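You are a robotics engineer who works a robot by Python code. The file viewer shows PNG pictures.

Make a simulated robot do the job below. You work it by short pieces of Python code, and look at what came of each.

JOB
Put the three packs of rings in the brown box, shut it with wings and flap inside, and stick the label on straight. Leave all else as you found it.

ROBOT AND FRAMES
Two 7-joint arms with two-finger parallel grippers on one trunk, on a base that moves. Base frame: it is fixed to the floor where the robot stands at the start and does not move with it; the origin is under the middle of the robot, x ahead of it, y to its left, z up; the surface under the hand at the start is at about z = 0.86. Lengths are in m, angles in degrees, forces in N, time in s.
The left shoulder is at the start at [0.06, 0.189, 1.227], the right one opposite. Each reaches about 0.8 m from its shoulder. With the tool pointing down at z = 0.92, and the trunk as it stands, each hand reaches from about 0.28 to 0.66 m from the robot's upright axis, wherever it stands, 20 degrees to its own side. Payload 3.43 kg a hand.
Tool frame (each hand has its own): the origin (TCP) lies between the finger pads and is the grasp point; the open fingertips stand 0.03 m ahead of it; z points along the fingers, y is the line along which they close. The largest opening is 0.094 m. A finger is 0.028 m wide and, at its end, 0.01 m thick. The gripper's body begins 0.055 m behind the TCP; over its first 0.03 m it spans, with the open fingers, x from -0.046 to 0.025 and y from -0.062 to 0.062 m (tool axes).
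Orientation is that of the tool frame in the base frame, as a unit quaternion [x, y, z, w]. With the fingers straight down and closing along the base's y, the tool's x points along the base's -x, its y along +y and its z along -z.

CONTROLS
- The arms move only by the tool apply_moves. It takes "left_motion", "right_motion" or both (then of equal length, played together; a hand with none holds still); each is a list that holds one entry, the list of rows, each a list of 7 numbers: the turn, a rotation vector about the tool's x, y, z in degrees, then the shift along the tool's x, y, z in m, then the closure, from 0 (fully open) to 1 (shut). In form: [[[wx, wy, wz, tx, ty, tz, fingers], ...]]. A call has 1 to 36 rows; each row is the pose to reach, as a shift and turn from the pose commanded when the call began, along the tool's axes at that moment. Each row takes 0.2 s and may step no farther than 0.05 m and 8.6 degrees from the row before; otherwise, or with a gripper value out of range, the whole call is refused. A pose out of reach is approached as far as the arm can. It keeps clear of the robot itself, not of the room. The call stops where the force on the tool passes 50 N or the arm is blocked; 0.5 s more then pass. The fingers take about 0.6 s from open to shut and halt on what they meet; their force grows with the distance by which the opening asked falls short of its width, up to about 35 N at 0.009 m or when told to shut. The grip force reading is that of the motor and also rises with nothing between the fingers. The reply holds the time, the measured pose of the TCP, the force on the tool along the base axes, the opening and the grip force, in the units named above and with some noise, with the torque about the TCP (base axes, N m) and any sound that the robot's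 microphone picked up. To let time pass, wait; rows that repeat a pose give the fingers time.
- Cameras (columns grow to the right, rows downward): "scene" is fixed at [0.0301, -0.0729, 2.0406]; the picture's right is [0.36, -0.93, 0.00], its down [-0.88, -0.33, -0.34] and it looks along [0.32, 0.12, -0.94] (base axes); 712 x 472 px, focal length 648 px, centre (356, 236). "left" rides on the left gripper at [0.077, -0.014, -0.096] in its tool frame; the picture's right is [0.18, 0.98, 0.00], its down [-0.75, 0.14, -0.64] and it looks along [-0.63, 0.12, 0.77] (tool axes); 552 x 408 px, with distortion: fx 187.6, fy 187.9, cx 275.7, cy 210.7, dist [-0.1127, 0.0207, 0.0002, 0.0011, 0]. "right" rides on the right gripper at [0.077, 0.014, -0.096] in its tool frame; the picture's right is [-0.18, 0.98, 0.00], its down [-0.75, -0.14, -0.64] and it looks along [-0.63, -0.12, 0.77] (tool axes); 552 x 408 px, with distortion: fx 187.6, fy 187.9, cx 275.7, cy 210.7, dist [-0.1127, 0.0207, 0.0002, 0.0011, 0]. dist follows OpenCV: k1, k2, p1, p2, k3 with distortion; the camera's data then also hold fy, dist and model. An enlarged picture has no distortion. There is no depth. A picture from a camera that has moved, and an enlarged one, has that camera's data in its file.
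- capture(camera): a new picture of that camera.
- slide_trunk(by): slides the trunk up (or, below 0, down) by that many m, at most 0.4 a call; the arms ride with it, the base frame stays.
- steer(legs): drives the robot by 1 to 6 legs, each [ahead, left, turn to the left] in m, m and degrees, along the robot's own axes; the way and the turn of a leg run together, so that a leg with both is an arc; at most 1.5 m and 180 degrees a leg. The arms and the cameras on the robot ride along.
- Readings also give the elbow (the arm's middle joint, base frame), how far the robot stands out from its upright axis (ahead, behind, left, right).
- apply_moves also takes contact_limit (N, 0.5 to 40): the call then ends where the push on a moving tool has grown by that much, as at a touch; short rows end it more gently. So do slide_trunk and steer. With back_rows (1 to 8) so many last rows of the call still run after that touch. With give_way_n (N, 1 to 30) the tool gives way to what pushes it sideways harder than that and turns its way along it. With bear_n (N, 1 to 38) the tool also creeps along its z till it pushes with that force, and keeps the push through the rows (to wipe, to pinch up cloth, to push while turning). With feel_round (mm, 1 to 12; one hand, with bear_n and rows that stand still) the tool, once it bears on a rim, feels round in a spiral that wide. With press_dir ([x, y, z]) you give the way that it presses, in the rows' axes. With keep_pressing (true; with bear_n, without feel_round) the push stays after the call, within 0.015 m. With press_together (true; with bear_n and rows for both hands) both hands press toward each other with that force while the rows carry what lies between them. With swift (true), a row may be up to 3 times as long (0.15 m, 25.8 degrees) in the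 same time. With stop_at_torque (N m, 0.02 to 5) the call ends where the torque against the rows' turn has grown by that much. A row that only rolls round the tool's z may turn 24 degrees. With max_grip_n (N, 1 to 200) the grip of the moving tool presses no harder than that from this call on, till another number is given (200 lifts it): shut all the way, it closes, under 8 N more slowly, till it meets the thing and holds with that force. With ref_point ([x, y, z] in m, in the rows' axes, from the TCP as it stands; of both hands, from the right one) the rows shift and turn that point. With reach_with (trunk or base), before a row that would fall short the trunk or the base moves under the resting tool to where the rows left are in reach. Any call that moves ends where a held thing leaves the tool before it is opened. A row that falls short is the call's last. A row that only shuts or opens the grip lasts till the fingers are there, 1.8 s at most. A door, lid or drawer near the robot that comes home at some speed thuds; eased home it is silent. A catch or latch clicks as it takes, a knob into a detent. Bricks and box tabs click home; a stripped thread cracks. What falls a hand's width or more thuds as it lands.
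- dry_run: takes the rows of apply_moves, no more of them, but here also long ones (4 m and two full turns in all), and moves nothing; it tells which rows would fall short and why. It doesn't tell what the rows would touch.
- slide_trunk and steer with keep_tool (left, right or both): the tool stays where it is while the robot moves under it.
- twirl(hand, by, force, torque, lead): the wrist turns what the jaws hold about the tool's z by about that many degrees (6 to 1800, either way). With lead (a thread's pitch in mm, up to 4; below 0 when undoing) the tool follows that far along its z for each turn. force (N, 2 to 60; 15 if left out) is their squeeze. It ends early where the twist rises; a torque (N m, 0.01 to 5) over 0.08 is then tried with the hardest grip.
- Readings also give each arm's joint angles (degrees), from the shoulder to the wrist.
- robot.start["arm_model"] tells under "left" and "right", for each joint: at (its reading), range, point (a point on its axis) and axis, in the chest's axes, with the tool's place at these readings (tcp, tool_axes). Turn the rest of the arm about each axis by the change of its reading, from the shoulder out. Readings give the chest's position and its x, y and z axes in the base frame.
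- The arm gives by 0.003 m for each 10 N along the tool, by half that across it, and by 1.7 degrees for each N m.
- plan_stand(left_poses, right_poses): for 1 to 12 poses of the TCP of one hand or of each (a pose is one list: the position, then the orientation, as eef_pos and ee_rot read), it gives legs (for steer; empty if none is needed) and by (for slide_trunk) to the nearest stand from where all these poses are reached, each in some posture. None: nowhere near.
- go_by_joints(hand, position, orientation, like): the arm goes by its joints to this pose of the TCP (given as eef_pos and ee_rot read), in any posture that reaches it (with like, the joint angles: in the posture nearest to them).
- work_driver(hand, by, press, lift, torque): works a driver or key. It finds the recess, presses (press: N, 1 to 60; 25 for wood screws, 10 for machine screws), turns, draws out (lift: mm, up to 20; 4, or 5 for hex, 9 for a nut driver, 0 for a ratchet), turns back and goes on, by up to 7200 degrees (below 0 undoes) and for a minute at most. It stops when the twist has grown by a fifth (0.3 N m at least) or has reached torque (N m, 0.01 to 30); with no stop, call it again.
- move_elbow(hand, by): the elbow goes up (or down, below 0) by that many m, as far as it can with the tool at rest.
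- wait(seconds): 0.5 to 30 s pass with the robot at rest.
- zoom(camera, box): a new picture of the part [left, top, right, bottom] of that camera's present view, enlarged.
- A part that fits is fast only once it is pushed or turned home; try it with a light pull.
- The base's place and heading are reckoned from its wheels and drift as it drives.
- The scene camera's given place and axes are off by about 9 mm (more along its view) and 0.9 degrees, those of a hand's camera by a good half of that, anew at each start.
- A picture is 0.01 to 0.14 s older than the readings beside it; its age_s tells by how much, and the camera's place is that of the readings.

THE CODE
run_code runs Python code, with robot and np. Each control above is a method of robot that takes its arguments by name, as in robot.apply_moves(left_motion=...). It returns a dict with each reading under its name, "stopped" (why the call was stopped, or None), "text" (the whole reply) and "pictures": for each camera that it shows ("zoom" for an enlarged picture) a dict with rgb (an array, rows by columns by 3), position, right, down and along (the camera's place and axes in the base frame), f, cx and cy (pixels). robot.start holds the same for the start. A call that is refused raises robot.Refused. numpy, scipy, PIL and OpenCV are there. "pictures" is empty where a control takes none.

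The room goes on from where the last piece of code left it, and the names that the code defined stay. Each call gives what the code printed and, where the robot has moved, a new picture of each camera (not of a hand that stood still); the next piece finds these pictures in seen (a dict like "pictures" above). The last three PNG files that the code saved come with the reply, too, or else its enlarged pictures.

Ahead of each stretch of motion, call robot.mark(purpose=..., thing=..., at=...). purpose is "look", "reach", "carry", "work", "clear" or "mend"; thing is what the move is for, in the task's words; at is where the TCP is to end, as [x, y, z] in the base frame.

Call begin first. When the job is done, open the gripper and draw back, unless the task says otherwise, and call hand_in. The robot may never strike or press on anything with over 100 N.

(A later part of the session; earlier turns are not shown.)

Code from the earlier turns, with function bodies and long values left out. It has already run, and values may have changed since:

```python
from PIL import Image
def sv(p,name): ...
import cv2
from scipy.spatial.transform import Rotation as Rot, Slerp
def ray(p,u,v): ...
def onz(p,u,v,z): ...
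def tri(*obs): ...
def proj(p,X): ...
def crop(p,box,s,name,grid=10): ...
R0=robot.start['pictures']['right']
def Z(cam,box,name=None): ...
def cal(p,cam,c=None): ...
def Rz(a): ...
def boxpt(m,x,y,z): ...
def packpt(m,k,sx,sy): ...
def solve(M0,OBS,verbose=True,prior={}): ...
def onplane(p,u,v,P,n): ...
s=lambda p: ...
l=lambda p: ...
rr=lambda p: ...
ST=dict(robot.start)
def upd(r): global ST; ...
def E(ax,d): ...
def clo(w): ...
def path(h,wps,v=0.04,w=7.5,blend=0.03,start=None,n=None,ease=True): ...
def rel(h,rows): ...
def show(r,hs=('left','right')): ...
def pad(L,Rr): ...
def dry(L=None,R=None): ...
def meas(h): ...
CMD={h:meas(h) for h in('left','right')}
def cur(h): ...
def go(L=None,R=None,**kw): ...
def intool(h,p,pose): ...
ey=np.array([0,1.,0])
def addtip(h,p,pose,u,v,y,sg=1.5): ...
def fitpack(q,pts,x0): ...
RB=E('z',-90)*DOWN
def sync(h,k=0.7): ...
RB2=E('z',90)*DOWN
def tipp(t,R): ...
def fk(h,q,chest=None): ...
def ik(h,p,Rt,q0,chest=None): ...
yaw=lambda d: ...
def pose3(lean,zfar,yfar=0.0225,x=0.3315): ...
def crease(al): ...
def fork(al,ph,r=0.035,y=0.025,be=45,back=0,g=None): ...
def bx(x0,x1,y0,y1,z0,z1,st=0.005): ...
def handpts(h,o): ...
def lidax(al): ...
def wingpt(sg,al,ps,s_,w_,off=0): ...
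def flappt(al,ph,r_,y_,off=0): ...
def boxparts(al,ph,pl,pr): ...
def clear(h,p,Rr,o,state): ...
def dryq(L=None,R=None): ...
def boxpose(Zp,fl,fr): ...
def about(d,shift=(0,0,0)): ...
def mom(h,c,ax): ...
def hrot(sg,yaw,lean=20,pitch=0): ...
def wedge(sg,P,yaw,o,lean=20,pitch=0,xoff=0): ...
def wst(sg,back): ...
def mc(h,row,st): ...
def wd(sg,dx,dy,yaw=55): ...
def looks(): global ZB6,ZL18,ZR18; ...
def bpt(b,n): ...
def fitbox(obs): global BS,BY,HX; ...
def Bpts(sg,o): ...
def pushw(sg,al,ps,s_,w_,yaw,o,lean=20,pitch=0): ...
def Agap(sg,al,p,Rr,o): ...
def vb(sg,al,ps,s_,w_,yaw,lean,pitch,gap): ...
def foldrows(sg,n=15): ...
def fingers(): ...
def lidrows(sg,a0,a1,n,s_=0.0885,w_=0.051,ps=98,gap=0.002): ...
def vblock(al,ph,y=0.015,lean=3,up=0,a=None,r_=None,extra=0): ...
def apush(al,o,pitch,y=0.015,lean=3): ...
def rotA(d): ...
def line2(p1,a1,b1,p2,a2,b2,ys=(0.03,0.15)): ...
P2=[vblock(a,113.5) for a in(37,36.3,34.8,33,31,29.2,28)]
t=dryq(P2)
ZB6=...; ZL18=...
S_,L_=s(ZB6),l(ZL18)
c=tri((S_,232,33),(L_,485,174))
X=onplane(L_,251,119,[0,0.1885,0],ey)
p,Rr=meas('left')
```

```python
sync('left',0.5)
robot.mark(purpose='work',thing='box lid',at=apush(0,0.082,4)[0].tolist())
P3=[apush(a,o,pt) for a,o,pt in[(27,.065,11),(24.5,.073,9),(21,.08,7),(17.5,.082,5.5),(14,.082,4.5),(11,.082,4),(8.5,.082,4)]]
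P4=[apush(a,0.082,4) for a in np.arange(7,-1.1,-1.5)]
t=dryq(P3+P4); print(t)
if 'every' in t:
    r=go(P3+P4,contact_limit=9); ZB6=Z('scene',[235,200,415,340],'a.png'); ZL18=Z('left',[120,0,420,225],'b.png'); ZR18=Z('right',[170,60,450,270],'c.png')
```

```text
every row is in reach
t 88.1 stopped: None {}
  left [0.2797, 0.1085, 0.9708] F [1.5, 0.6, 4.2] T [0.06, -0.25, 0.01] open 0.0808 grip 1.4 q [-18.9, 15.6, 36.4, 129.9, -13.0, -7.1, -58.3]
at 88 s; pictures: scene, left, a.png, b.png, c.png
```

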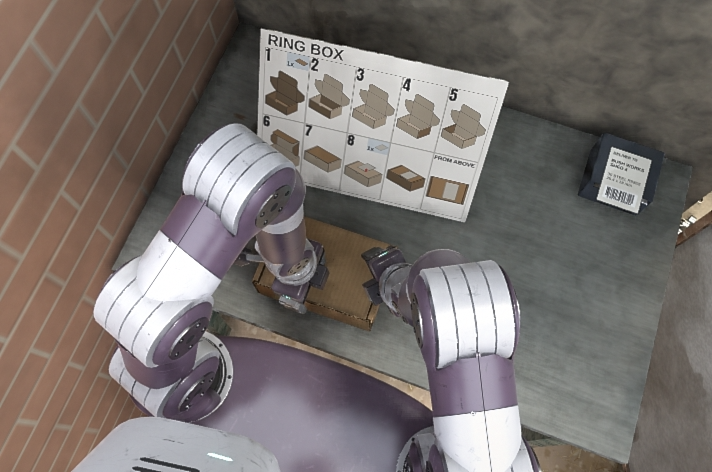

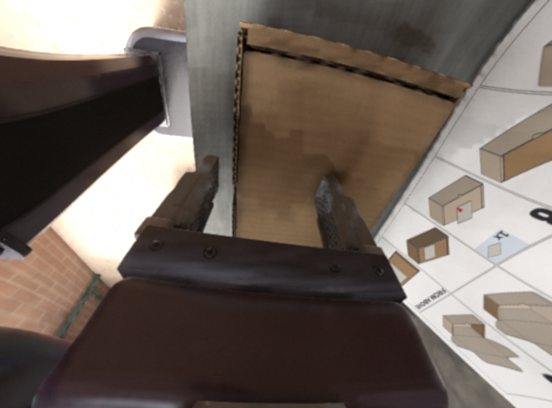

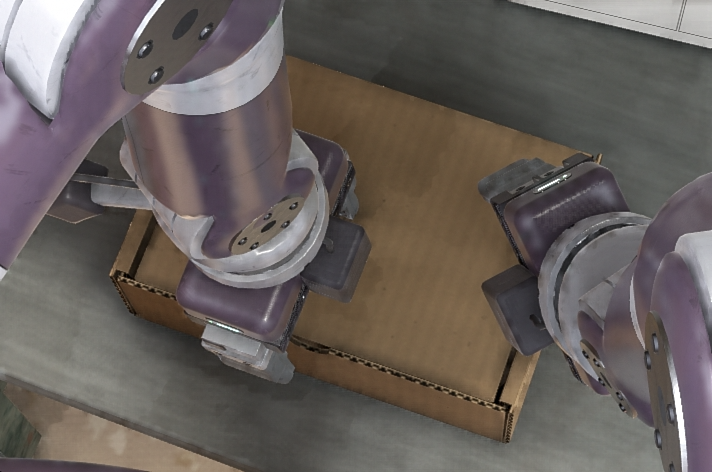

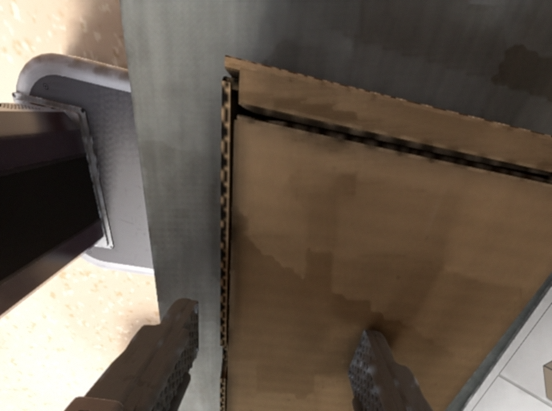

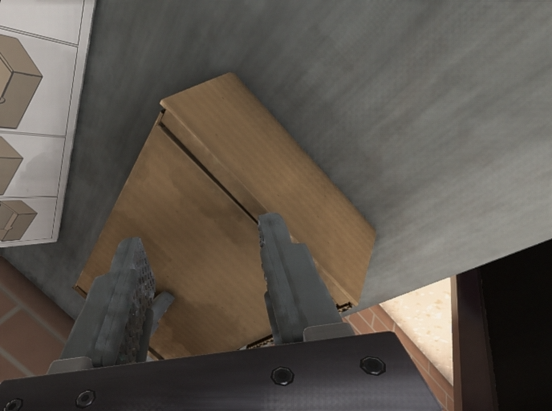

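```python
Hm=cv2.getPerspectiveTransform(np.float32([(226,175),(485,234),(444,370),(192,311)]),np.float32([(-.11,.073),(.11,.073),(.11,-.073),(-.11,-.073)]))
print(cv2.perspectiveTransform(np.float32([[(330,214),(420,234),(389,342),(300,321)]]),Hm)[0])
def RH(pitch,yaw=0): return E('z',yaw)*E('y',-(90-pitch))*RB2
LY=-0.3665
RP=RH(10,-0.7); print(RP.apply([0,0,1]),RP.apply([1,0,0]))
pre=tipp([0.585,LY,0.9425],RP); grab=tipp([0.638,LY,0.933],RP)
pr_,rr_=cur('right'); sl=Slerp([0,1],Rot.concatenate([rr_,RP]))
PR=path('right',[(pr_+[0.015,-0.08,0.02],sl(0.15),clo(.04)),([0.45,-0.31,1.0],sl(0.75),clo(.03)),(pre,RP,clo(.03))],blend=0.03)
print(len(PR),dryq(R=PR+[(grab,RP,1)]))
q=np.array(ST['right_joint angles'])
for row in PR[::3]+[(grab,RP,1)]:
    q,e=ik('right',row[0],row[1],q); print(np.round(q),round(e,1),fk('right',q)[2][5])
pp=[tipp([0.29,0.07,0.975],RH(20)),tipp([0.25,0.07,0.975],RH(12)),tipp([0.29,0.07,1.03],RH(5))]
try:
    o=robot.plan_stand(left_poses=[[0.375,0.07,0.975]+RB.as_quat().tolist(),[0.28,0.07,0.975]+RB.as_quat().tolist()],right_poses=[p.tolist()+R_.as_quat().tolist() for p,R_ in zip(pp,[RH(20),RH(12),RH(5)])]); print({k:v for k,v in o.items() if k!='pictures'})
except Exception as ex: print(ex)
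```

```text
[[-0.0177  0.0579]
 [ 0.0586  0.0584]
 [ 0.0588 -0.0574]
 [-0.0185 -0.0572]]
[ 0.9847 -0.012  -0.1736] [-0.0122 -0.9999 -0.    ]
14 every row is in reach
[-27.  -2.  56. 117. -25. -20. -85.] 0.0 [ 0.2575 -0.0906  1.1886]
[  0.  -8.  62. 121. -34. -37. -94.] 0.0 [ 0.2437 -0.1898  1.1787]
[ 24.   3.  69. 108. -43. -55. -98.] 0.0 [ 0.2476 -0.2745  1.1289]
[ 36.  21.  68.  89. -45. -67. -93.] 0.0 [ 0.2709 -0.3413  1.07  ]
[ 31.  47.  59.  65. -33. -72. -86.] 0.0 [ 0.3444 -0.3617  0.9923]
[ 27.  59.  50.  54. -29. -65. -82.] 0.0 [ 0.4066 -0.3636  0.9738]
{'stopped': None, 'text': 'legs: None\nby: None', 'legs': None, 'by': None}
at 88 s; pictures: scene
```

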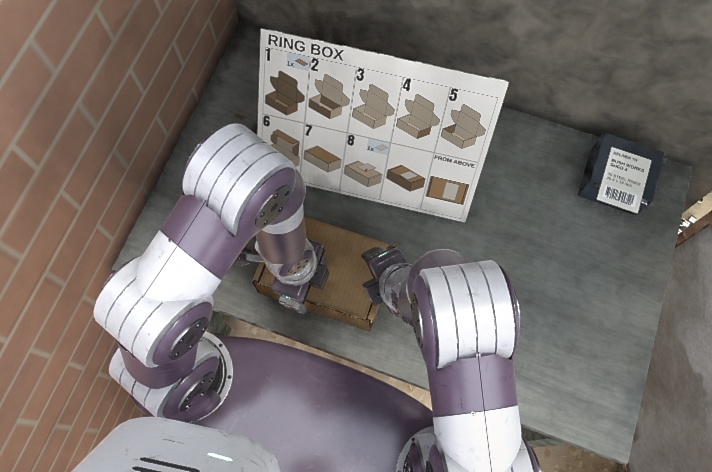

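```python
def P7(p,R_): return list(map(float,p))+list(map(float,R_.as_quat()))
for nm,kw in(('r',dict(right_poses=[P7(pp[0],RH(20))])),('r3',dict(right_poses=[P7(p,R_) for p,R_ in zip(pp,[RH(20),RH(12),RH(5)])])),('l',dict(left_poses=[P7([0.375,0.07,0.975],RB)])),('lr',dict(left_poses=[P7([0.375,0.07,0.975],RB)],right_poses=[P7(pp[0],RH(20))]))):
    print(nm,robot.plan_stand(**kw)['text'])
ch=np.array(ST['chest position'])
for bxy in((-0.16,0),(-0.2,0),(-0.24,0),(-0.2,-0.05)):
    c=ch+[*bxy,0]
    for p,R_ in zip(pp,[RH(20),RH(12),RH(5)]):
        q,e=ik('right',p,R_,np.array([-45,40,55,70,45,-75,-100.]),c); print(bxy,np.round(q),round(e,1))
    sh=np.array([-bxy[0],-bxy[1],0])
    print(dryq(R=PR+path('right',[(pp[2]+sh,RH(5),None),(pp[0]+sh,RH(20),None),(pp[1]+sh,RH(12),None)],start=PR[-1])))
    print('left',ik('left',np.array([0.375,0.07,0.975]),RB,np.array([-15,50,20,70,0,30,-70.]),c))
```

```text
r legs: [[-0.15, 0.075, 0.0]]
by: 0.0
r3 legs: [[0.0, 0.075, 0.0]]
by: -0.2
l legs: []
by: 0.0
lr legs: [[0.0, 0.075, 0.0]]
by: -0.2
(-0.16, 0) [-57.  33.  58.  82.  59. -66. -96.] 0.0
(-0.16, 0) [-65.  36.  63.  80.  65. -77. -91.] 0.0
(-0.16, 0) [-59.  32.  61.  81.  60. -82. -95.] 0.0
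right hand would fall short: row 26, 27, 28, 29, 30, 31 (row 26: the arm would meet the other arm; short by 0.005 m and 0.0 degrees; the last pose is in reach with the trunk moved by -0.55 m; with reach_with the robot looks for a place from which the rows are in reach)
left (array([-13.9813,  49.8387,  17.7677,  69.9284,   0.0628,  42.5137, -76.0675]), np.float64(0.007893745355080955))
(-0.2, 0) [-51.  36.  56.  78.  55. -64. -99.] 0.0
(-0.2, 0) [-58.  38.  61.  77.  59. -76. -94.] 0.0
(-0.2, 0) [-53.  35.  59.  77.  54. -79. -98.] 0.0
right hand would fall short: row 26, 27, 28, 29, 30 (row 26: the arm would meet the other arm; short by 0.032 m and 0.0 degrees; the last pose is in reach with the trunk moved by -0.55 m; with reach_with the robot looks for a place from which the rows are in reach)
left (array([-12.9338,  59.1387,  11.9609,  58.4305,   0.0542,  50.5149, -77.1033]), np.float64(0.022692358379471356))
(-0.24, 0) [ -46.   39.   53.   73.   51.  -60. -102.] 0.0
(-0.24, 0) [-52.  41.  58.  73.  54. -73. -97.] 0.0
(-0.24, 0) [ -48.   38.   56.   73.   49.  -76. -100.] 0.0
right hand would fall short: row 26, 27, 28, 29, 30 (row 26: the arm would meet the other arm; short by 0.03 m and 1.0 degrees; the last pose is in reach with the trunk moved by -0.5 m; with reach_with the robot looks for a place from which the rows are in reach)
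left (array([-12.0303,  76.2162, -11.8767,  59.4514,   0.0503,  54.    , -78.0008]), np.float64(7.459289044450684))
(-0.2, -0.05) [ -56.   41.   50.   71.   63.  -61. -106.] 0.0
(-0.2, -0.05) [ -63.   44.   55.   70.   65.  -73. -100.] 0.0
(-0.2, -0.05) [ -58.   40.   54.   70.   60.  -77. -104.] 0.0
right hand would fall short: row 26, 27, 28, 29, 30, 31, 32 (row 26: the arm would meet the other arm; short by 0.019 m and 0.0 degrees; the last pose is in reach with the trunk moved by -0.55 m; with reach_with the robot looks for a place from which the rows are in reach)
left (array([ -7.5523,  56.8032,  13.4466,  61.2649,   0.0473,  48.5351, -82.4811]), np.float64(0.019291646480808094))
at 88 s; pictures: scene
```

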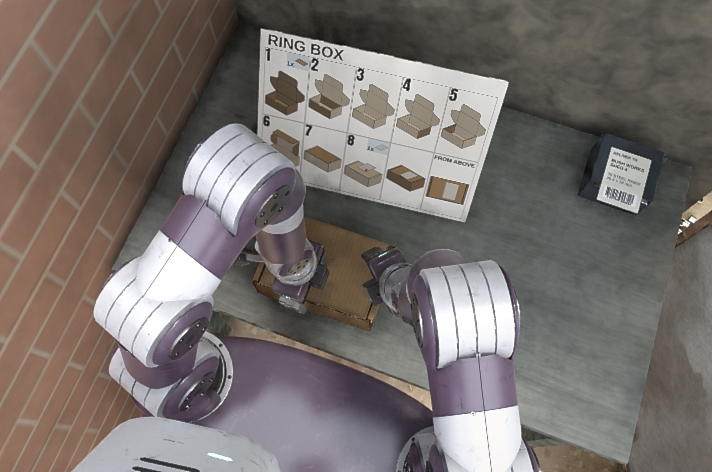

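```python
sync('left',0.5); pc,rc=cur('left')
PL=path('left',[(pc+[0.003,0,0.03],rc,None),([0.43,0.21,1.07],hrot(1,0,8,0),1.0)],blend=0.015,n=len(PR))
t=dryq(PL,PR); print(t)
if 'every' in t:
    robot.mark(purpose='reach',thing='label',at=grab.tolist())
    r=go(PL,PR); sync('left'); sync('right')
    ZB6=Z('scene',[235,200,415,340],'a.png'); ZL18=Z('left',[60,100,330,300],'b.png'); ZR18=Z('right',[150,60,410,260],'c.png')
```

```text
left hand would fall short: row 12, 13, 14 (row 12: joint 5 at its end (1 is at the shoulder); short by 0.015 m and 0.0 degrees; another posture of the arm reaches the last pose; with reach_with the robot looks for a place from which the rows are in reach)
at 88 s; pictures: scene
```

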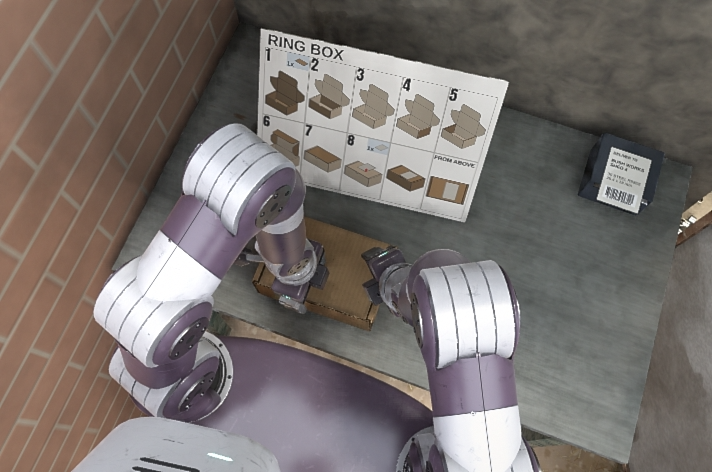

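```python
for l1,pt in((0,0),(1,-2),(-1,-3),(2,-3)):
    PL=path('left',[(pc+[0.006,0,0.035],hrot(1,0,l1,pt),None),([0.43,0.21,1.06],hrot(1,0,0,0),1.0)],blend=0.015,n=len(PR))
    t=dryq(PL+[(PL[-1][0],hrot(1,0,10,0),1.0)],PR); print(l1,pt,t)
    if 'every' in t: break
if 'every' in t:
    robot.mark(purpose='reach',thing='label',at=grab.tolist())
    r=go(PL,PR); sync('left'); sync('right')
    ZB6=Z('scene',[235,200,415,340],'a.png'); ZL18=Z('left',[60,100,330,300],'b.png'); ZR18=Z('right',[150,60,410,260],'c.png')
```

```text
0 0 left hand would fall short: row 4, 5, 6, 7, 8, 9, 10, 11, 12, 13, 14, 15 (row 4: joint 4, 5 at its end (1 is at the shoulder); short by 0.01 m and 1.0 degrees; another posture of the arm reaches the last pose; with reach_with the robot looks for a place from which the rows are in reach)
1 -2 left hand would fall short: row 5, 6, 7, 8, 9, 10, 11, 12, 13, 14, 15 (row 5: joint 4, 5 at its end (1 is at the shoulder); short by 0.019 m and 1.0 degrees; another posture of the arm reaches the last pose; with reach_with the robot looks for a place from which the rows are in reach)
-1 -3 left hand would fall short: row 4, 5, 6, 7, 8, 9, 10, 11, 12, 13, 14, 15 (row 4: joint 4, 5 at its end (1 is at the shoulder); short by 0.017 m and 2.0 degrees; another posture of the arm reaches the last pose; with reach_with the robot looks for a place from which the rows are in reach)
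2 -3 left hand would fall short: row 5, 6, 7, 8, 9, 10, 11, 12, 13, 14, 15 (row 5: joint 4, 5 at its end (1 is at the shoulder); short by 0.014 m and 0.0 degrees; another posture of the arm reaches the last pose; with reach_with the robot looks for a place from which the rows are in reach)
at 88 s; pictures: scene
```

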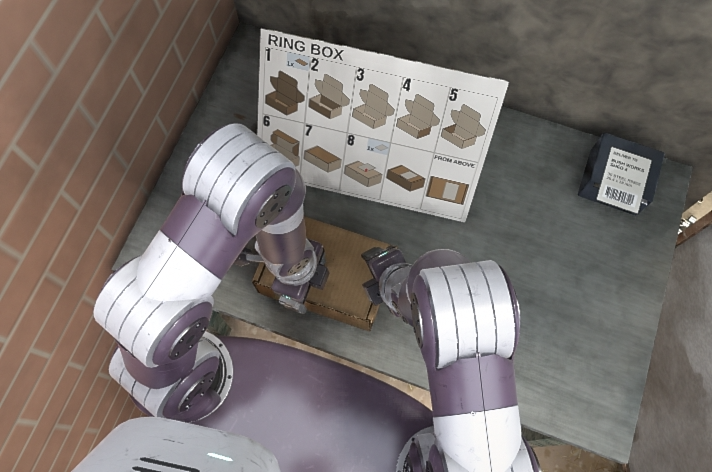

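```python
good=[]
for l1 in (3,4,5,6,8,12):
  for pt in (4,0,-6,-12):
    PL=path('left',[(pc+[0.008,0,0.03],hrot(1,0,l1,pt),None),([0.43,0.21,1.06],hrot(1,0,0,0),1.0)],blend=0.012,n=len(PR))
    t=dryq(PL+[(PL[-1][0],hrot(1,0,8,0),1.0),(PL[-1][0],hrot(1,0,-8,0),1.0)],PR); print(l1,pt,t[:120])
    if 'every' in t: good.append((l1,pt))
print(good)
```

```text
3 4 left hand would fall short: row 8, 9, 10, 11, 12, 13, 14, 15, 16 (row 8: joint 4, 5 at its end (1 is at the shoulder); s
3 0 left hand would fall short: row 7, 8, 9, 10, 11, 12, 13, 14, 15, 16 (row 7: joint 5 at its end (1 is at the shoulder); s
3 -6 left hand would fall short: row 6, 7, 8, 9, 10, 11, 12, 13, 14, 15, 16 (row 6: joint 4, 5 at its end (1 is at the should
3 -12 left hand would fall short: row 6, 7, 8, 9, 10, 11, 12, 13, 14, 15, 16 (row 6: joint 4, 5 at its end (1 is at the should
4 4 left hand would fall short: row 8, 9, 10, 11, 12, 13, 14, 15, 16 (row 8: joint 4, 5 at its end (1 is at the shoulder); s
4 0 left hand would fall short: row 7, 8, 9, 10, 11, 12, 13, 14, 15, 16 (row 7: joint 4, 5 at its end (1 is at the shoulder)
4 -6 left hand would fall short: row 7, 8, 9, 10, 11, 12, 13, 14, 15, 16 (row 7: joint 4, 5 at its end (1 is at the shoulder)
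4 -12 left hand would fall short: row 6, 7, 8, 9, 10, 11, 12, 13, 14, 15, 16 (row 6: joint 5 at its end (1 is at the shoulder)
5 4 left hand would fall short: row 8, 9, 10, 11, 12, 13, 14, 15, 16 (row 8: joint 4, 5 at its end (1 is at the shoulder); s
5 0 left hand would fall short: row 7, 8, 9, 10, 11, 12, 13, 14, 15, 16 (row 7: joint 4, 5 at its end (1 is at the shoulder)
5 -6 left hand would fall short: row 8, 9, 10, 11, 12, 13, 14, 15, 16 (row 8: joint 4, 5 at its end (1 is at the shoulder); s
5 -12 left hand would fall short: row 7, 8, 9, 10, 11, 12, 13, 14, 15, 16 (row 7: joint 5 at its end (1 is at the shoulder); s
6 4 left hand would fall short: row 9, 10, 11, 12, 13, 14, 15, 16 (row 9: joint 4, 5 at its end (1 is at the shoulder); shor
6 0 left hand would fall short: row 8, 9, 10, 11, 12, 13, 14, 15, 16 (row 8: joint 5 at its end (1 is at the shoulder); shor
6 -6 left hand would fall short: row 7, 8, 9, 10, 11, 12, 13, 14, 15, 16 (row 7: joint 5 at its end (1 is at the shoulder); s
6 -12 left hand would fall short: row 7, 8, 9, 10, 11, 12, 13, 14, 15, 16 (row 7: joint 5 at its end (1 is at the shoulder); s
8 4 left hand would fall short: row 9, 10, 11, 12, 13, 14, 15, 16 (row 9: joint 5 at its end (1 is at the shoulder); short b
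8 0 left hand would fall short: row 8, 9, 10, 11, 12, 13, 14, 15, 16 (row 8: joint 5 at its end (1 is at the shoulder); shor
8 -6 left hand would fall short: row 8, 9, 10, 11, 12, 13, 14, 15, 16 (row 8: joint 5 at its end (1 is at the shoulder); shor
8 -12 left hand would fall short: row 8, 9, 10, 11, 12, 13, 14, 15, 16 (row 8: joint 5 at its end (1 is at the shoulder); shor
12 4 left hand would fall short: row 10, 11, 12, 13, 14, 15, 16 (row 10: joint 5 at its end (1 is at the shoulder); short by 
12 0 left hand would fall short: row 10, 11, 12, 13, 14, 15, 16 (row 10: joint 5 at its end (1 is at the shoulder); short by 
12 -6 left hand would fall short: row 10, 11, 12, 13, 14, 15, 16 (row 10: joint 5 at its end (1 is at the shoulder); short by 
12 -12 left hand would fall short: row 9, 10, 11, 12, 13, 14, 15, 16 (row 9: joint 5 at its end (1 is at the shoulder); short b
[]
at 88 s; pictures: scene
```

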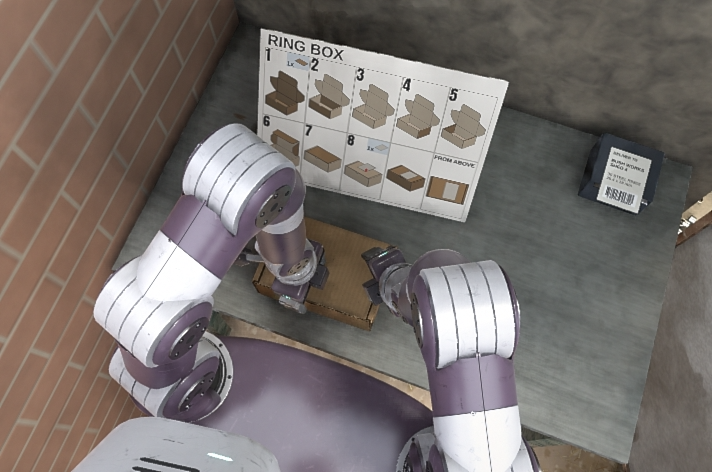

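```python
PL=path('left',[(pc+[0.004,0,0.02],rc,None),(pc+[0.02,0.01,0.05],hrot(1,0,4,7),1.0)],v=0.015,blend=0.005)
t=dryq(PL,PR); print(t)
if 'every' in t:
    robot.mark(purpose='reach',thing='label',at=grab.tolist())
    r=go(PL,PR); sync('left'); sync('right')
    ZB6=Z('scene',[235,200,415,340],'a.png'); ZL18=Z('left',[150,40,430,250],'b.png'); ZR18=Z('right',[150,60,410,260],'c.png')
```

```text
every row is in reach
t 91.9 stopped: None {}
  left [0.2995, 0.12, 1.0179] F [0.9, 0.6, 0.4] T [0.03, 0.0, -0.01] open 0.0 grip 27.5 q [-14.2, 20.2, 11.8, 144.2, -33.9, -4.2, -41.9]
  right [0.554, -0.3664, 0.9459] F [0.4, -0.6, -0.3] T [0.0, -0.02, -0.01] open 0.0296 grip 0.1 q [31.0, 50.6, 56.2, 64.5, -31.4, -72.7, -85.1]
at 92 s; pictures: scene, right, left, a.png, b.png, c.png
```

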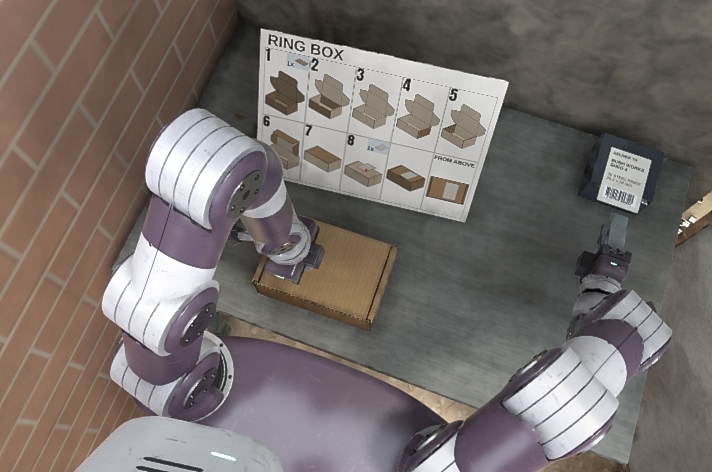

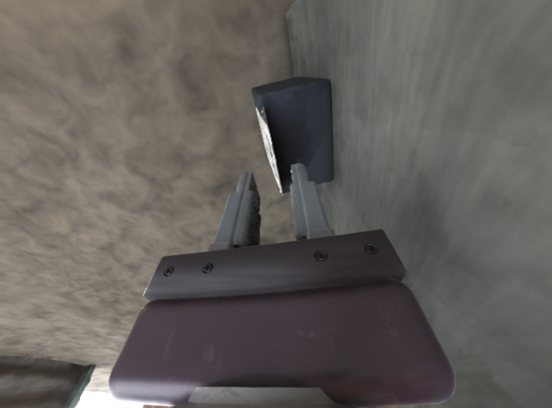

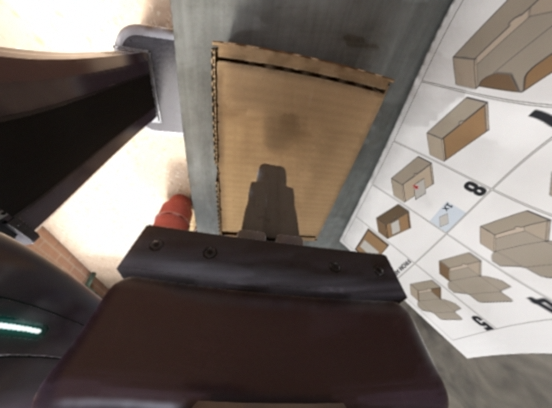

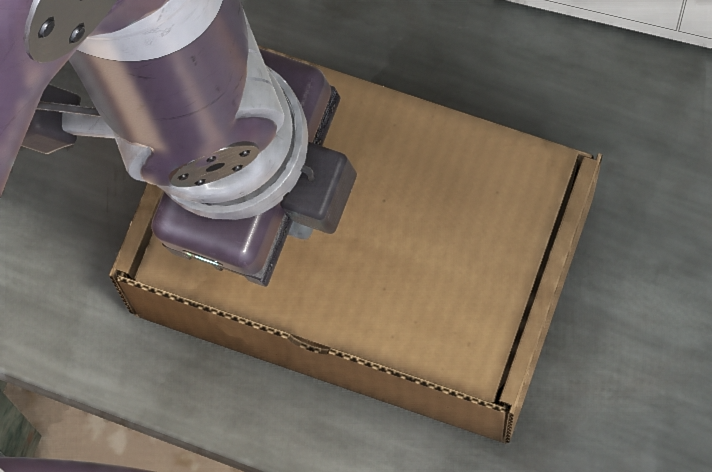

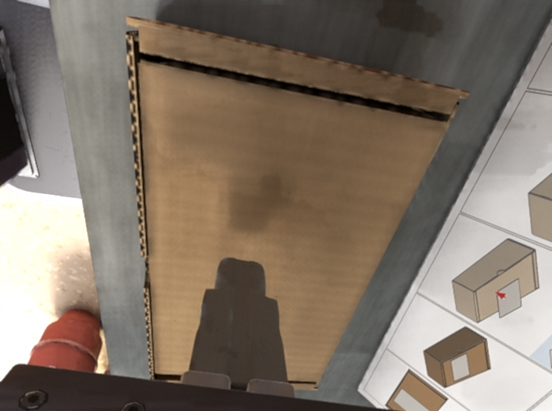

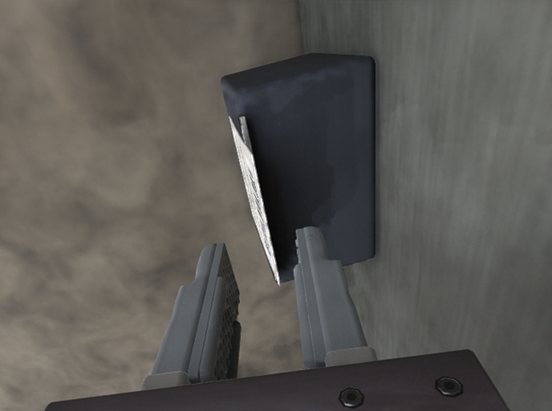

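```python
q=rr(ZR18); ex_=np.array([1.,0,0])
a=onplane(q,279,285,[0.6197,0,0],ex_); b=onplane(q,249,152,[0.6187,0,0],ex_); print(a,b,onplane(q,229,116,[0.733,0,0],ex_),onplane(q,376,256,[0.654,0,0],ex_))
zl=(a[2]+b[2])/2
if abs(zl-0.933)<0.005:
    zl=(zl+0.933)/2
    grab=tipp([0.638,LY,zl],RP)
    PR=path('right',[(grab,RP,clo(.018))],v=0.018)
    r=go(R=PR); sync('right'); ZR18=Z('right',[170,70,370,220],'c.png'); ZS19=Z('scene',[560,135,690,235],'a.png')
```

```text
[ 0.6197 -0.3289  0.9366] [ 0.6187 -0.405   0.9371] [ 0.733  -0.4049  0.9369] [ 0.654  -0.3081  0.8614]
t 93.4 stopped: None {}
  right [0.6099, -0.3666, 0.9389] F [0.3, 0.0, 0.2] T [-0.02, 0.0, 0.02] open 0.0197 grip 0.1 q [26.8, 58.9, 49.0, 55.5, -28.5, -65.4, -81.8]
at 93 s; pictures: scene, right, c.png, a.png
```

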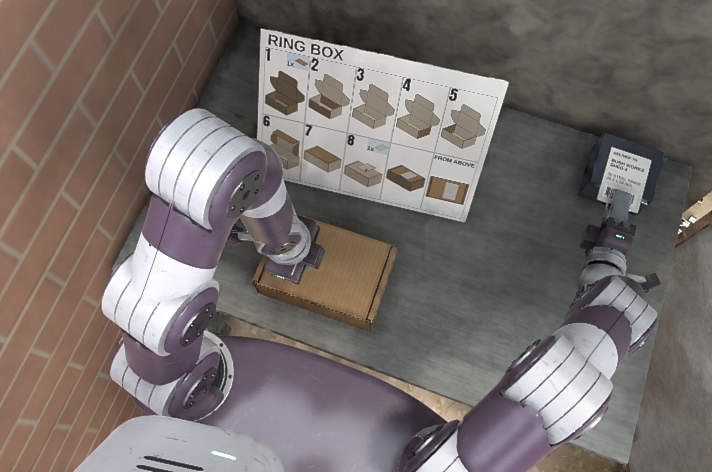

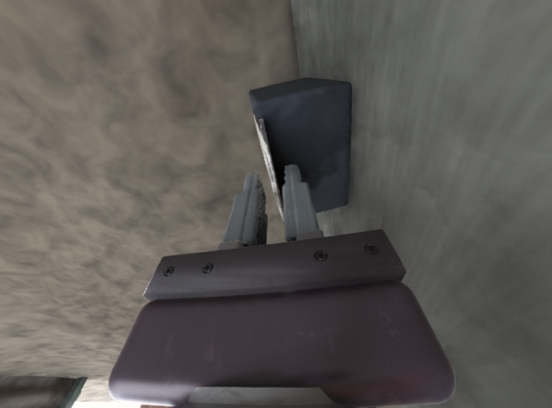

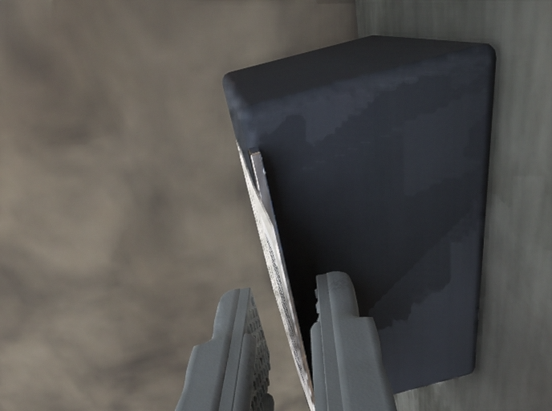

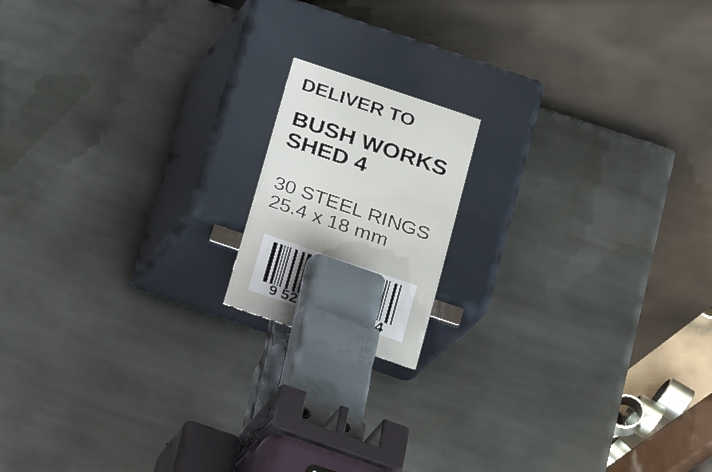

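```python
q=rr(ZR18); print(onplane(q,260,226,[0.6187,0,0],ex_),onplane(q,238,143,[0.733,0,0],ex_),onplane(q,262,152,[0,-0.416,0],ey))
RP=RH(2,-0.7); grab=tipp([0.6385,LY,0.9362],RP); pr_,rr_=cur('right')
r=go(R=[((pr_+grab)/2,RH(6,-0.7),clo(.016)),(grab,RP,clo(.013)),(grab,RP,1.0)]); sync('right',0.5)
robot.mark(purpose='work',thing='label (peel it off its dispenser)',at=(grab+[-0.01,0,0.06]).tolist())
PR=path('right',[(tipp([0.6385,LY,0.9562],RH(12,-0.7)),RH(12,-0.7),1.0)],v=0.005,ease=False)
r=go(R=PR,contact_limit=8); ZR18=Z('right',[170,60,390,225],'c.png'); ZS19=Z('scene',[560,135,690,235],'a.png')
```

```text
[ 0.6187 -0.4044  0.9401] [ 0.733  -0.4027  0.9375] [ 0.64   -0.416   0.9342]
t 94.6 stopped: None {}
  right [0.6086, -0.3649, 0.9378] F [0.3, 0.4, 0.2] T [0.07, 0.03, 0.06] open 0.0001 grip 34.2 q [27.0, 64.8, 48.8, 50.3, -27.5, -73.5, -82.9]
t 96.1 stopped: None {}
  right [0.6086, -0.3661, 0.9619] F [0.4, -1.2, -0.1] T [0.01, -0.01, 0.02] open 0.0001 grip 35.4 q [26.8, 52.4, 50.1, 60.0, -29.1, -62.6, -81.5]
at 96 s; pictures: scene, right, c.png, a.png
```

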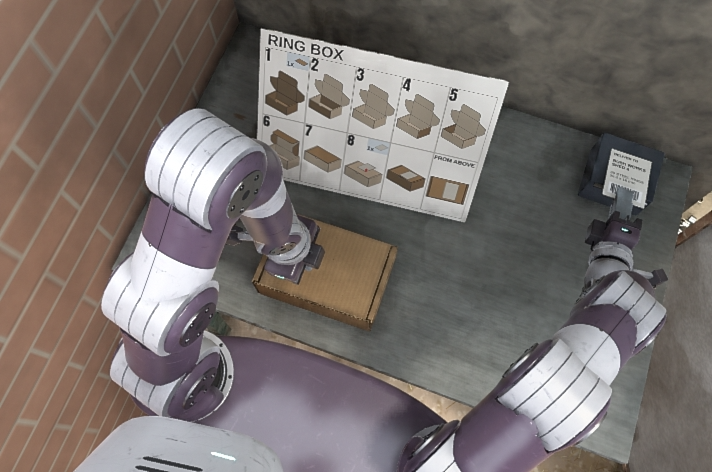

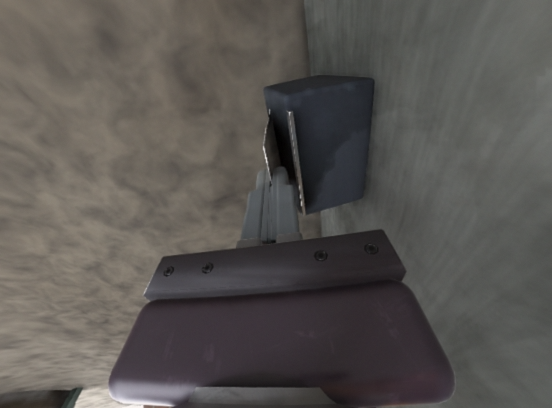

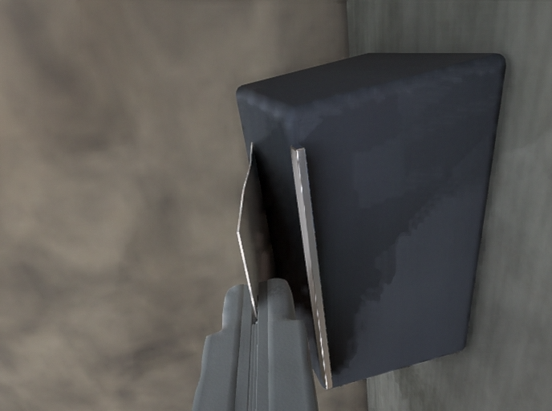

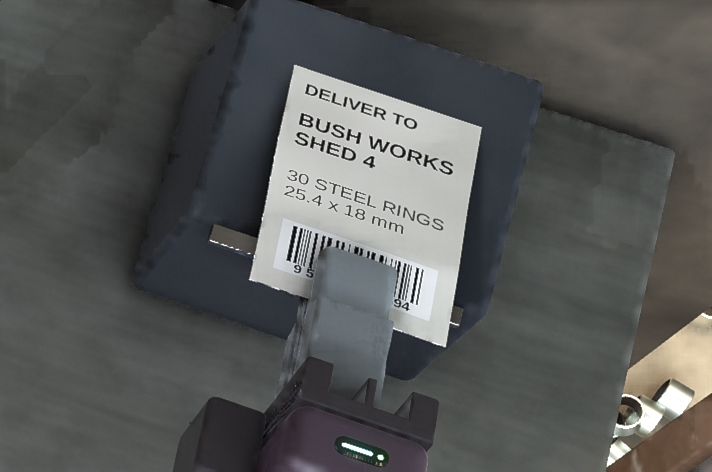

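```python
sync('right',0.5)
robot.mark(purpose='carry',thing='label',at=[0.26,0.072,0.98])
PR=path('right',[(tipp([0.632,LY,1.02],RH(10)),RH(10),1.0),(tipp([0.53,-0.31,1.05],RH(8)),RH(8),1.0)],v=0.02,blend=0.02)
r=go(R=PR); sync('right'); ZR20=Z('right',[170,60,390,225],'c.png'); ZS20=Z('scene',[530,130,690,250],'a.png')
```

```text
t 98.7 stopped: None {}
  right [0.5007, -0.3082, 1.0554] F [0.5, 0.5, 0.3] T [-0.01, 0.01, 0.0] open 0.0001 grip 35.2 q [26.9, 19.3, 66.2, 91.0, -27.1, -78.9, -88.6]
at 99 s; pictures: scene, right, c.png, a.png
```

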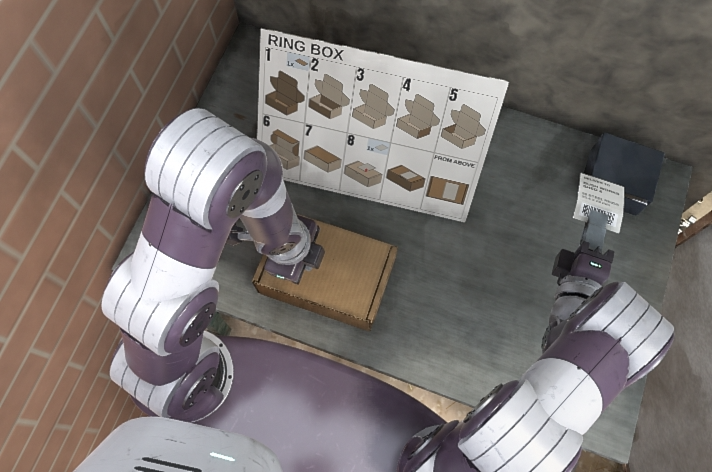

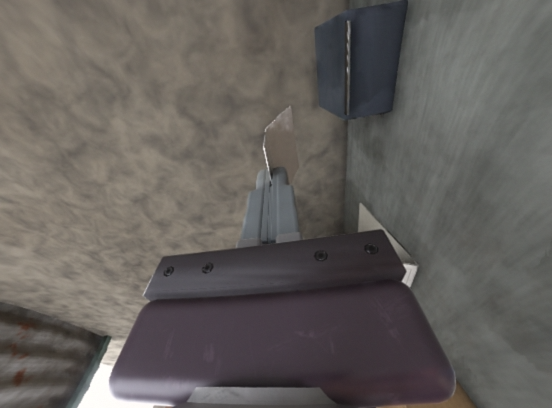

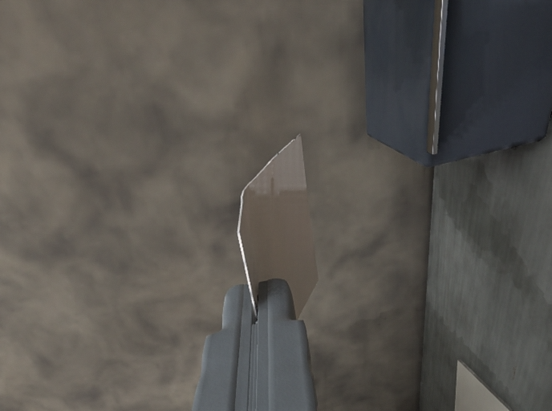

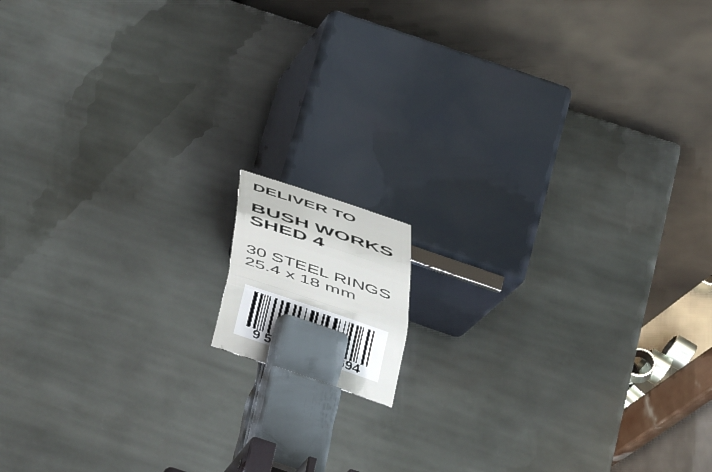

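```python
q=rr(ZR20); S_=s(ZS20); P,Rr=meas('right')
for nm,o in(('nearR',((q,238,233),(S_,392,407))),('farR',((q,300,135),(S_,411,225))),('farL',((q,319,275),(S_,241,170)))):
    X,e=tri(*o); print(nm,X,e,'tool',Rr.inv().apply(X-P))
print('nearL',onz(S_,211,346,1.054),'nearR',onz(S_,392,407,1.054),'kink',onplane(q,243,192,[0,P[1]-0.039,0],ey))
cl=robot.capture(camera='left')['pictures']['left']; ql=l(cl)
im=np.ascontiguousarray(np.asarray(cl['rgb']).astype(np.uint8)); im=cv2.resize(im,None,fx=2,fy=2)
for x in np.arange(-0.45,0.31,0.075):
    for y in np.arange(-0.3,0.31,0.1):
        X=np.array([x,y,0.]); d=X-ql['position']
        if d@ql['along']/np.linalg.norm(d)>0.45:
            u,v=proj(ql,X)[0]; cv2.circle(im,(int(2*u),int(2*v)),3,(0,200,0) if x<-0.23 else (0,0,255),-1)
Image.fromarray(im).save('a.png'); print('red',onz(ql,172,197,0),onz(rr(R0),100,30,0),onz(rr(R0),75,60,0))
```

```text
nearR [ 0.5089 -0.3475  1.0542] [0.0, 0.0] tool [0.0393 0.0001 0.0083]
farR [ 0.6134 -0.3473  1.0155] [0.0002, 0.0002] tool [0.0388 0.0236 0.1173]
farL [ 0.6155 -0.2733  1.013 ] [0.0012, 0.0012] tool [-0.0352  0.0256  0.1196]
nearL [ 0.5091 -0.2719  1.054 ] nearR [ 0.509  -0.3476  1.054 ] kink [ 0.5459 -0.3472  1.0492]
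red [-0.2295 -0.7964  0.    ] [-0.0631 -0.8374  0.    ] [ 0.0005 -1.0575  0.    ]
at 99 s; pictures: a.png
```

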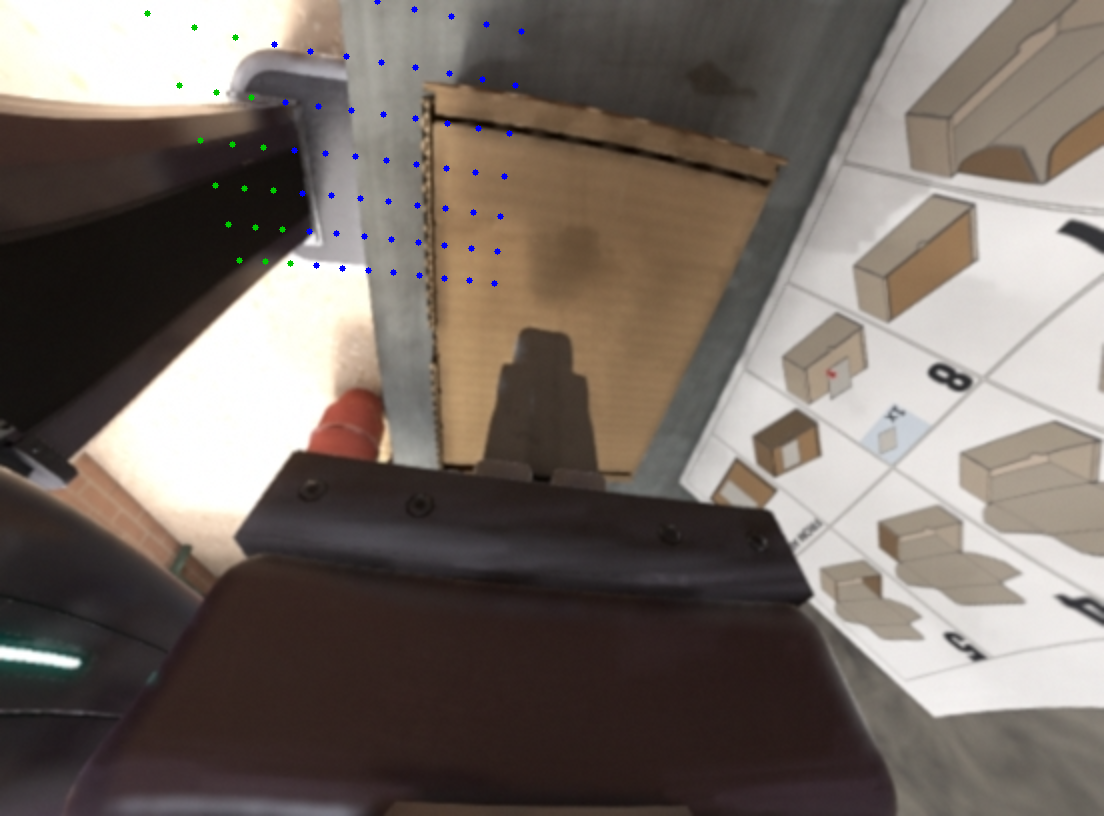

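```python
robot.mark(purpose='carry',thing='label',at=[0.26,0.072,0.98])
r=upd(robot.steer(legs=[[-0.18,0,0]])); show(r); print(r['robot x, y, heading'],r['chest position'])
for h in('left','right'): CMD[h]=meas(h)
ZB7=Z('scene',[240,195,420,335],'a.png'); ZS21=Z('scene',[480,230,640,350],'b.png'); ZL21=Z('left',[330,60,552,300],'c.png')
```

```text
t 100.6 stopped: None {}
  left [0.1166, 0.1195, 1.0188] F [-0.7, 0.7, 0.2] T [-0.02, -0.02, 0.01] open 0.0 grip 27.7 q [-14.2, 20.1, 11.9, 144.2, -33.9, -4.2, -42.0]
  right [0.3174, -0.3102, 1.0557] F [0.5, -0.1, -1.0] T [-0.01, 0.0, 0.0] open 0.0001 grip 34.2 q [27.0, 19.3, 66.2, 91.0, -27.2, -79.0, -88.6]
[-0.1784, -0.0041, -0.1] [-0.1802, 0.0002, 1.2233]
at 101 s; pictures: scene, right, left, a.png, b.png, c.png
```

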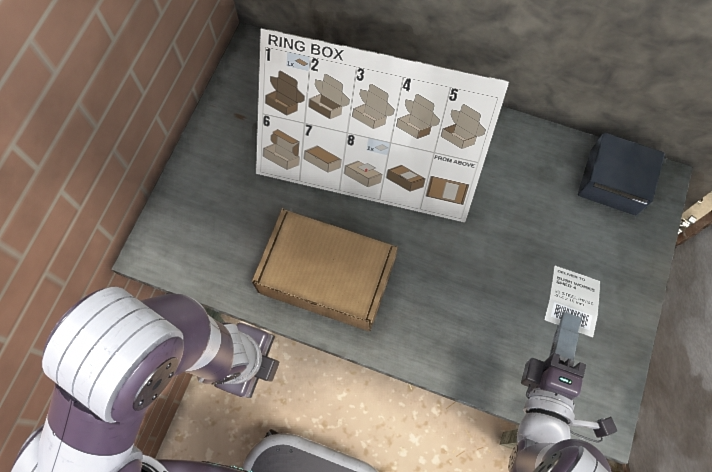

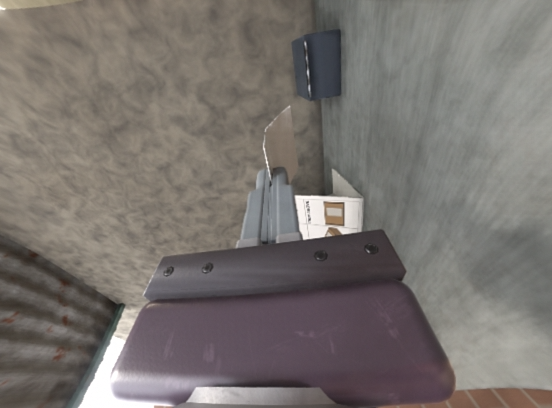

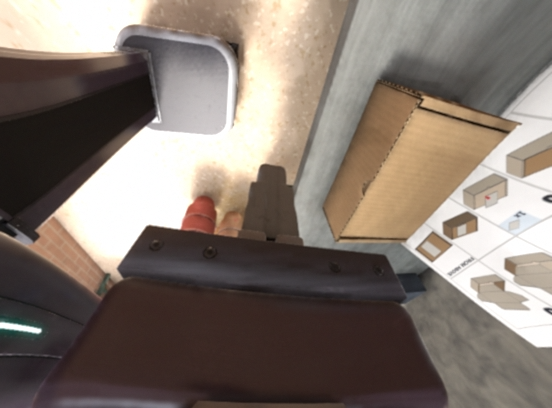

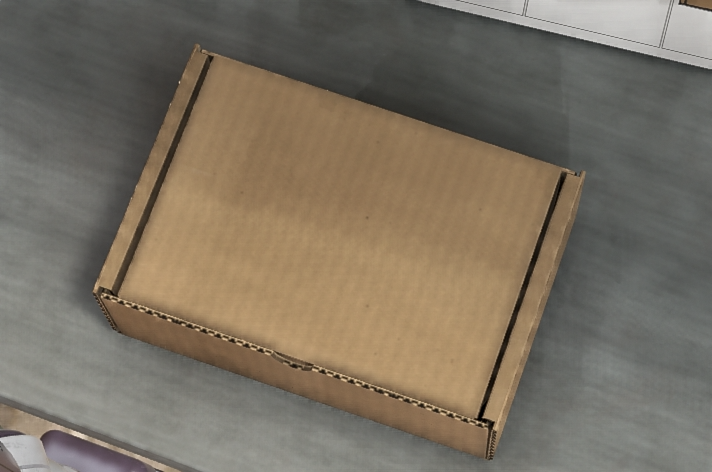

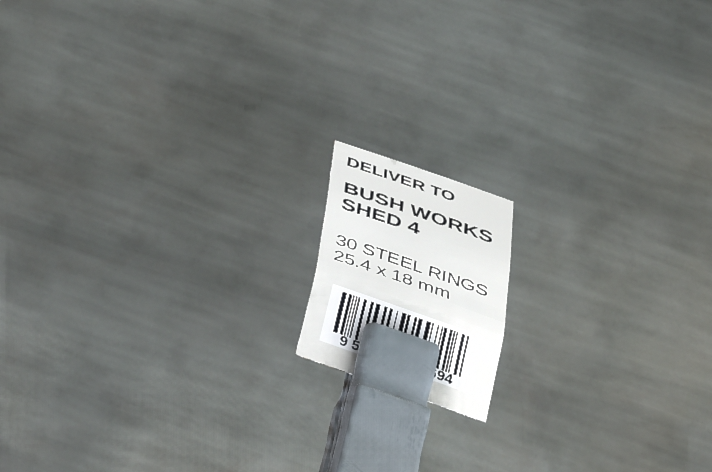

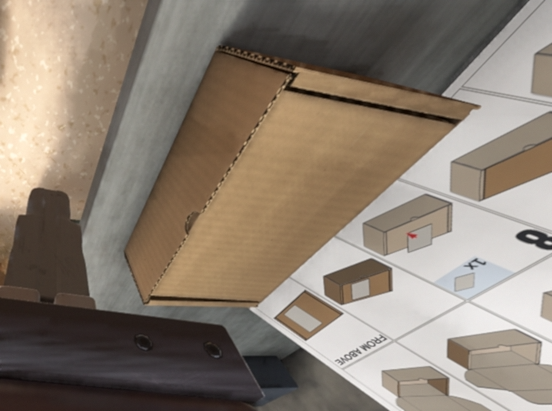

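```python
S_=s(ZB7); ZLID=0.9445
LC=np.array([onz(S_,u,v,ZLID) for u,v in[(213,57),(560,171),(478,418),(121,295)]]); OC=np.array([onz(S_,u,v,ZLID) for u,v in[(196,44),(587,172),(498,429),(93,290)]])
def ang(c): 
    a=(c[0]+c[1]-c[2]-c[3]); b=(c[0]+c[3]-c[1]-c[2]); return np.degrees(np.arctan2(a[1],a[0])),np.degrees(np.arctan2(-b[0],b[1]))
print(LC,LC.mean(0),ang(LC),OC.mean(0),ang(OC))
P,Rr=meas('right'); LT=np.array([[-0.0365,0.025,0.1185],[0.0393,0.0245,0.118],[0.0393,0,0.0083],[-0.0365,0,0.0084]])
W=P+Rr.apply(LT); Sg=np.array([onz(s(ZS21),u,v,w[2]) for (u,v),w in zip([(335,140),(513,202),(486,423),(296,355)],W)]); print(Sg-W,ang(Sg),ang(W))
L_=l(ZL21); print([onplane(L_,u,v,[0,y,0],ey) for u,v,y in[(479,106,OC[0,1]),(296,68,OC[3,1]),(147,305,OC[2,1]),(257,308,OC[1,1])]],OC)
qA=np.array(ST['left_joint angles']); pB=np.array([0.365,0.185,1.04]); RLp=hrot(1,0,0,3)
qB,e=ik('left',pB,RLp,np.array([0,45,18,72,0,42,-90.])); print(qB,e)
print(np.array([fk('left',qA+(qB-qA)*t)[0] for t in np.linspace(0,1,9)]))
```

```text
[[ 0.3932  0.1912  0.9445]
 [ 0.3976 -0.004   0.9445]
 [ 0.2589 -0.0091  0.9445]
 [ 0.2549  0.1851  0.9445]] [0.3261 0.0908 0.9445] (np.float64(2.3129265364330878), np.float64(1.2543502395643102)) [0.3271 0.0911 0.9445] (np.float64(1.1778259625189782), np.float64(1.315123823388722))
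[[ 0.0048  0.0019  0.    ]
 [ 0.0047  0.0021  0.    ]
 [ 0.0041  0.0019  0.    ]
 [ 0.0041  0.0016 -0.    ]] (np.float64(0.03837236918547121), np.float64(-0.27072446367415687)) (np.float64(-0.11138702799010225), np.float64(-0.2435843877196017))
[array([0.0338, 0.2026, 1.1475]), array([0.1705, 0.1997, 1.0316]), array([ 0.2583, -0.0205,  0.9454]), array([ 0.398 , -0.0174,  0.9468])] [[ 0.3969  0.2026  0.9445]
 [ 0.402  -0.0174  0.9445]
 [ 0.2572 -0.0205  0.9445]
 [ 0.2522  0.1997  0.9445]]
[ -0.4145  39.7108  17.6252  75.4491   0.0116  44.2747 -89.5962] 0.001930461958090816
[[0.1157 0.1199 1.0187]
 [0.158  0.13   1.016 ]
 [0.1967 0.1404 1.0153]
 [0.2318 0.1505 1.0162]
 [0.2636 0.1598 1.0185]
 [0.2925 0.168  1.022 ]
 [0.3188 0.1749 1.0266]
 [0.3429 0.1806 1.0326]
 [0.365  0.185  1.04  ]]
at 101 s; pictures: none, as the robot has not moved
```

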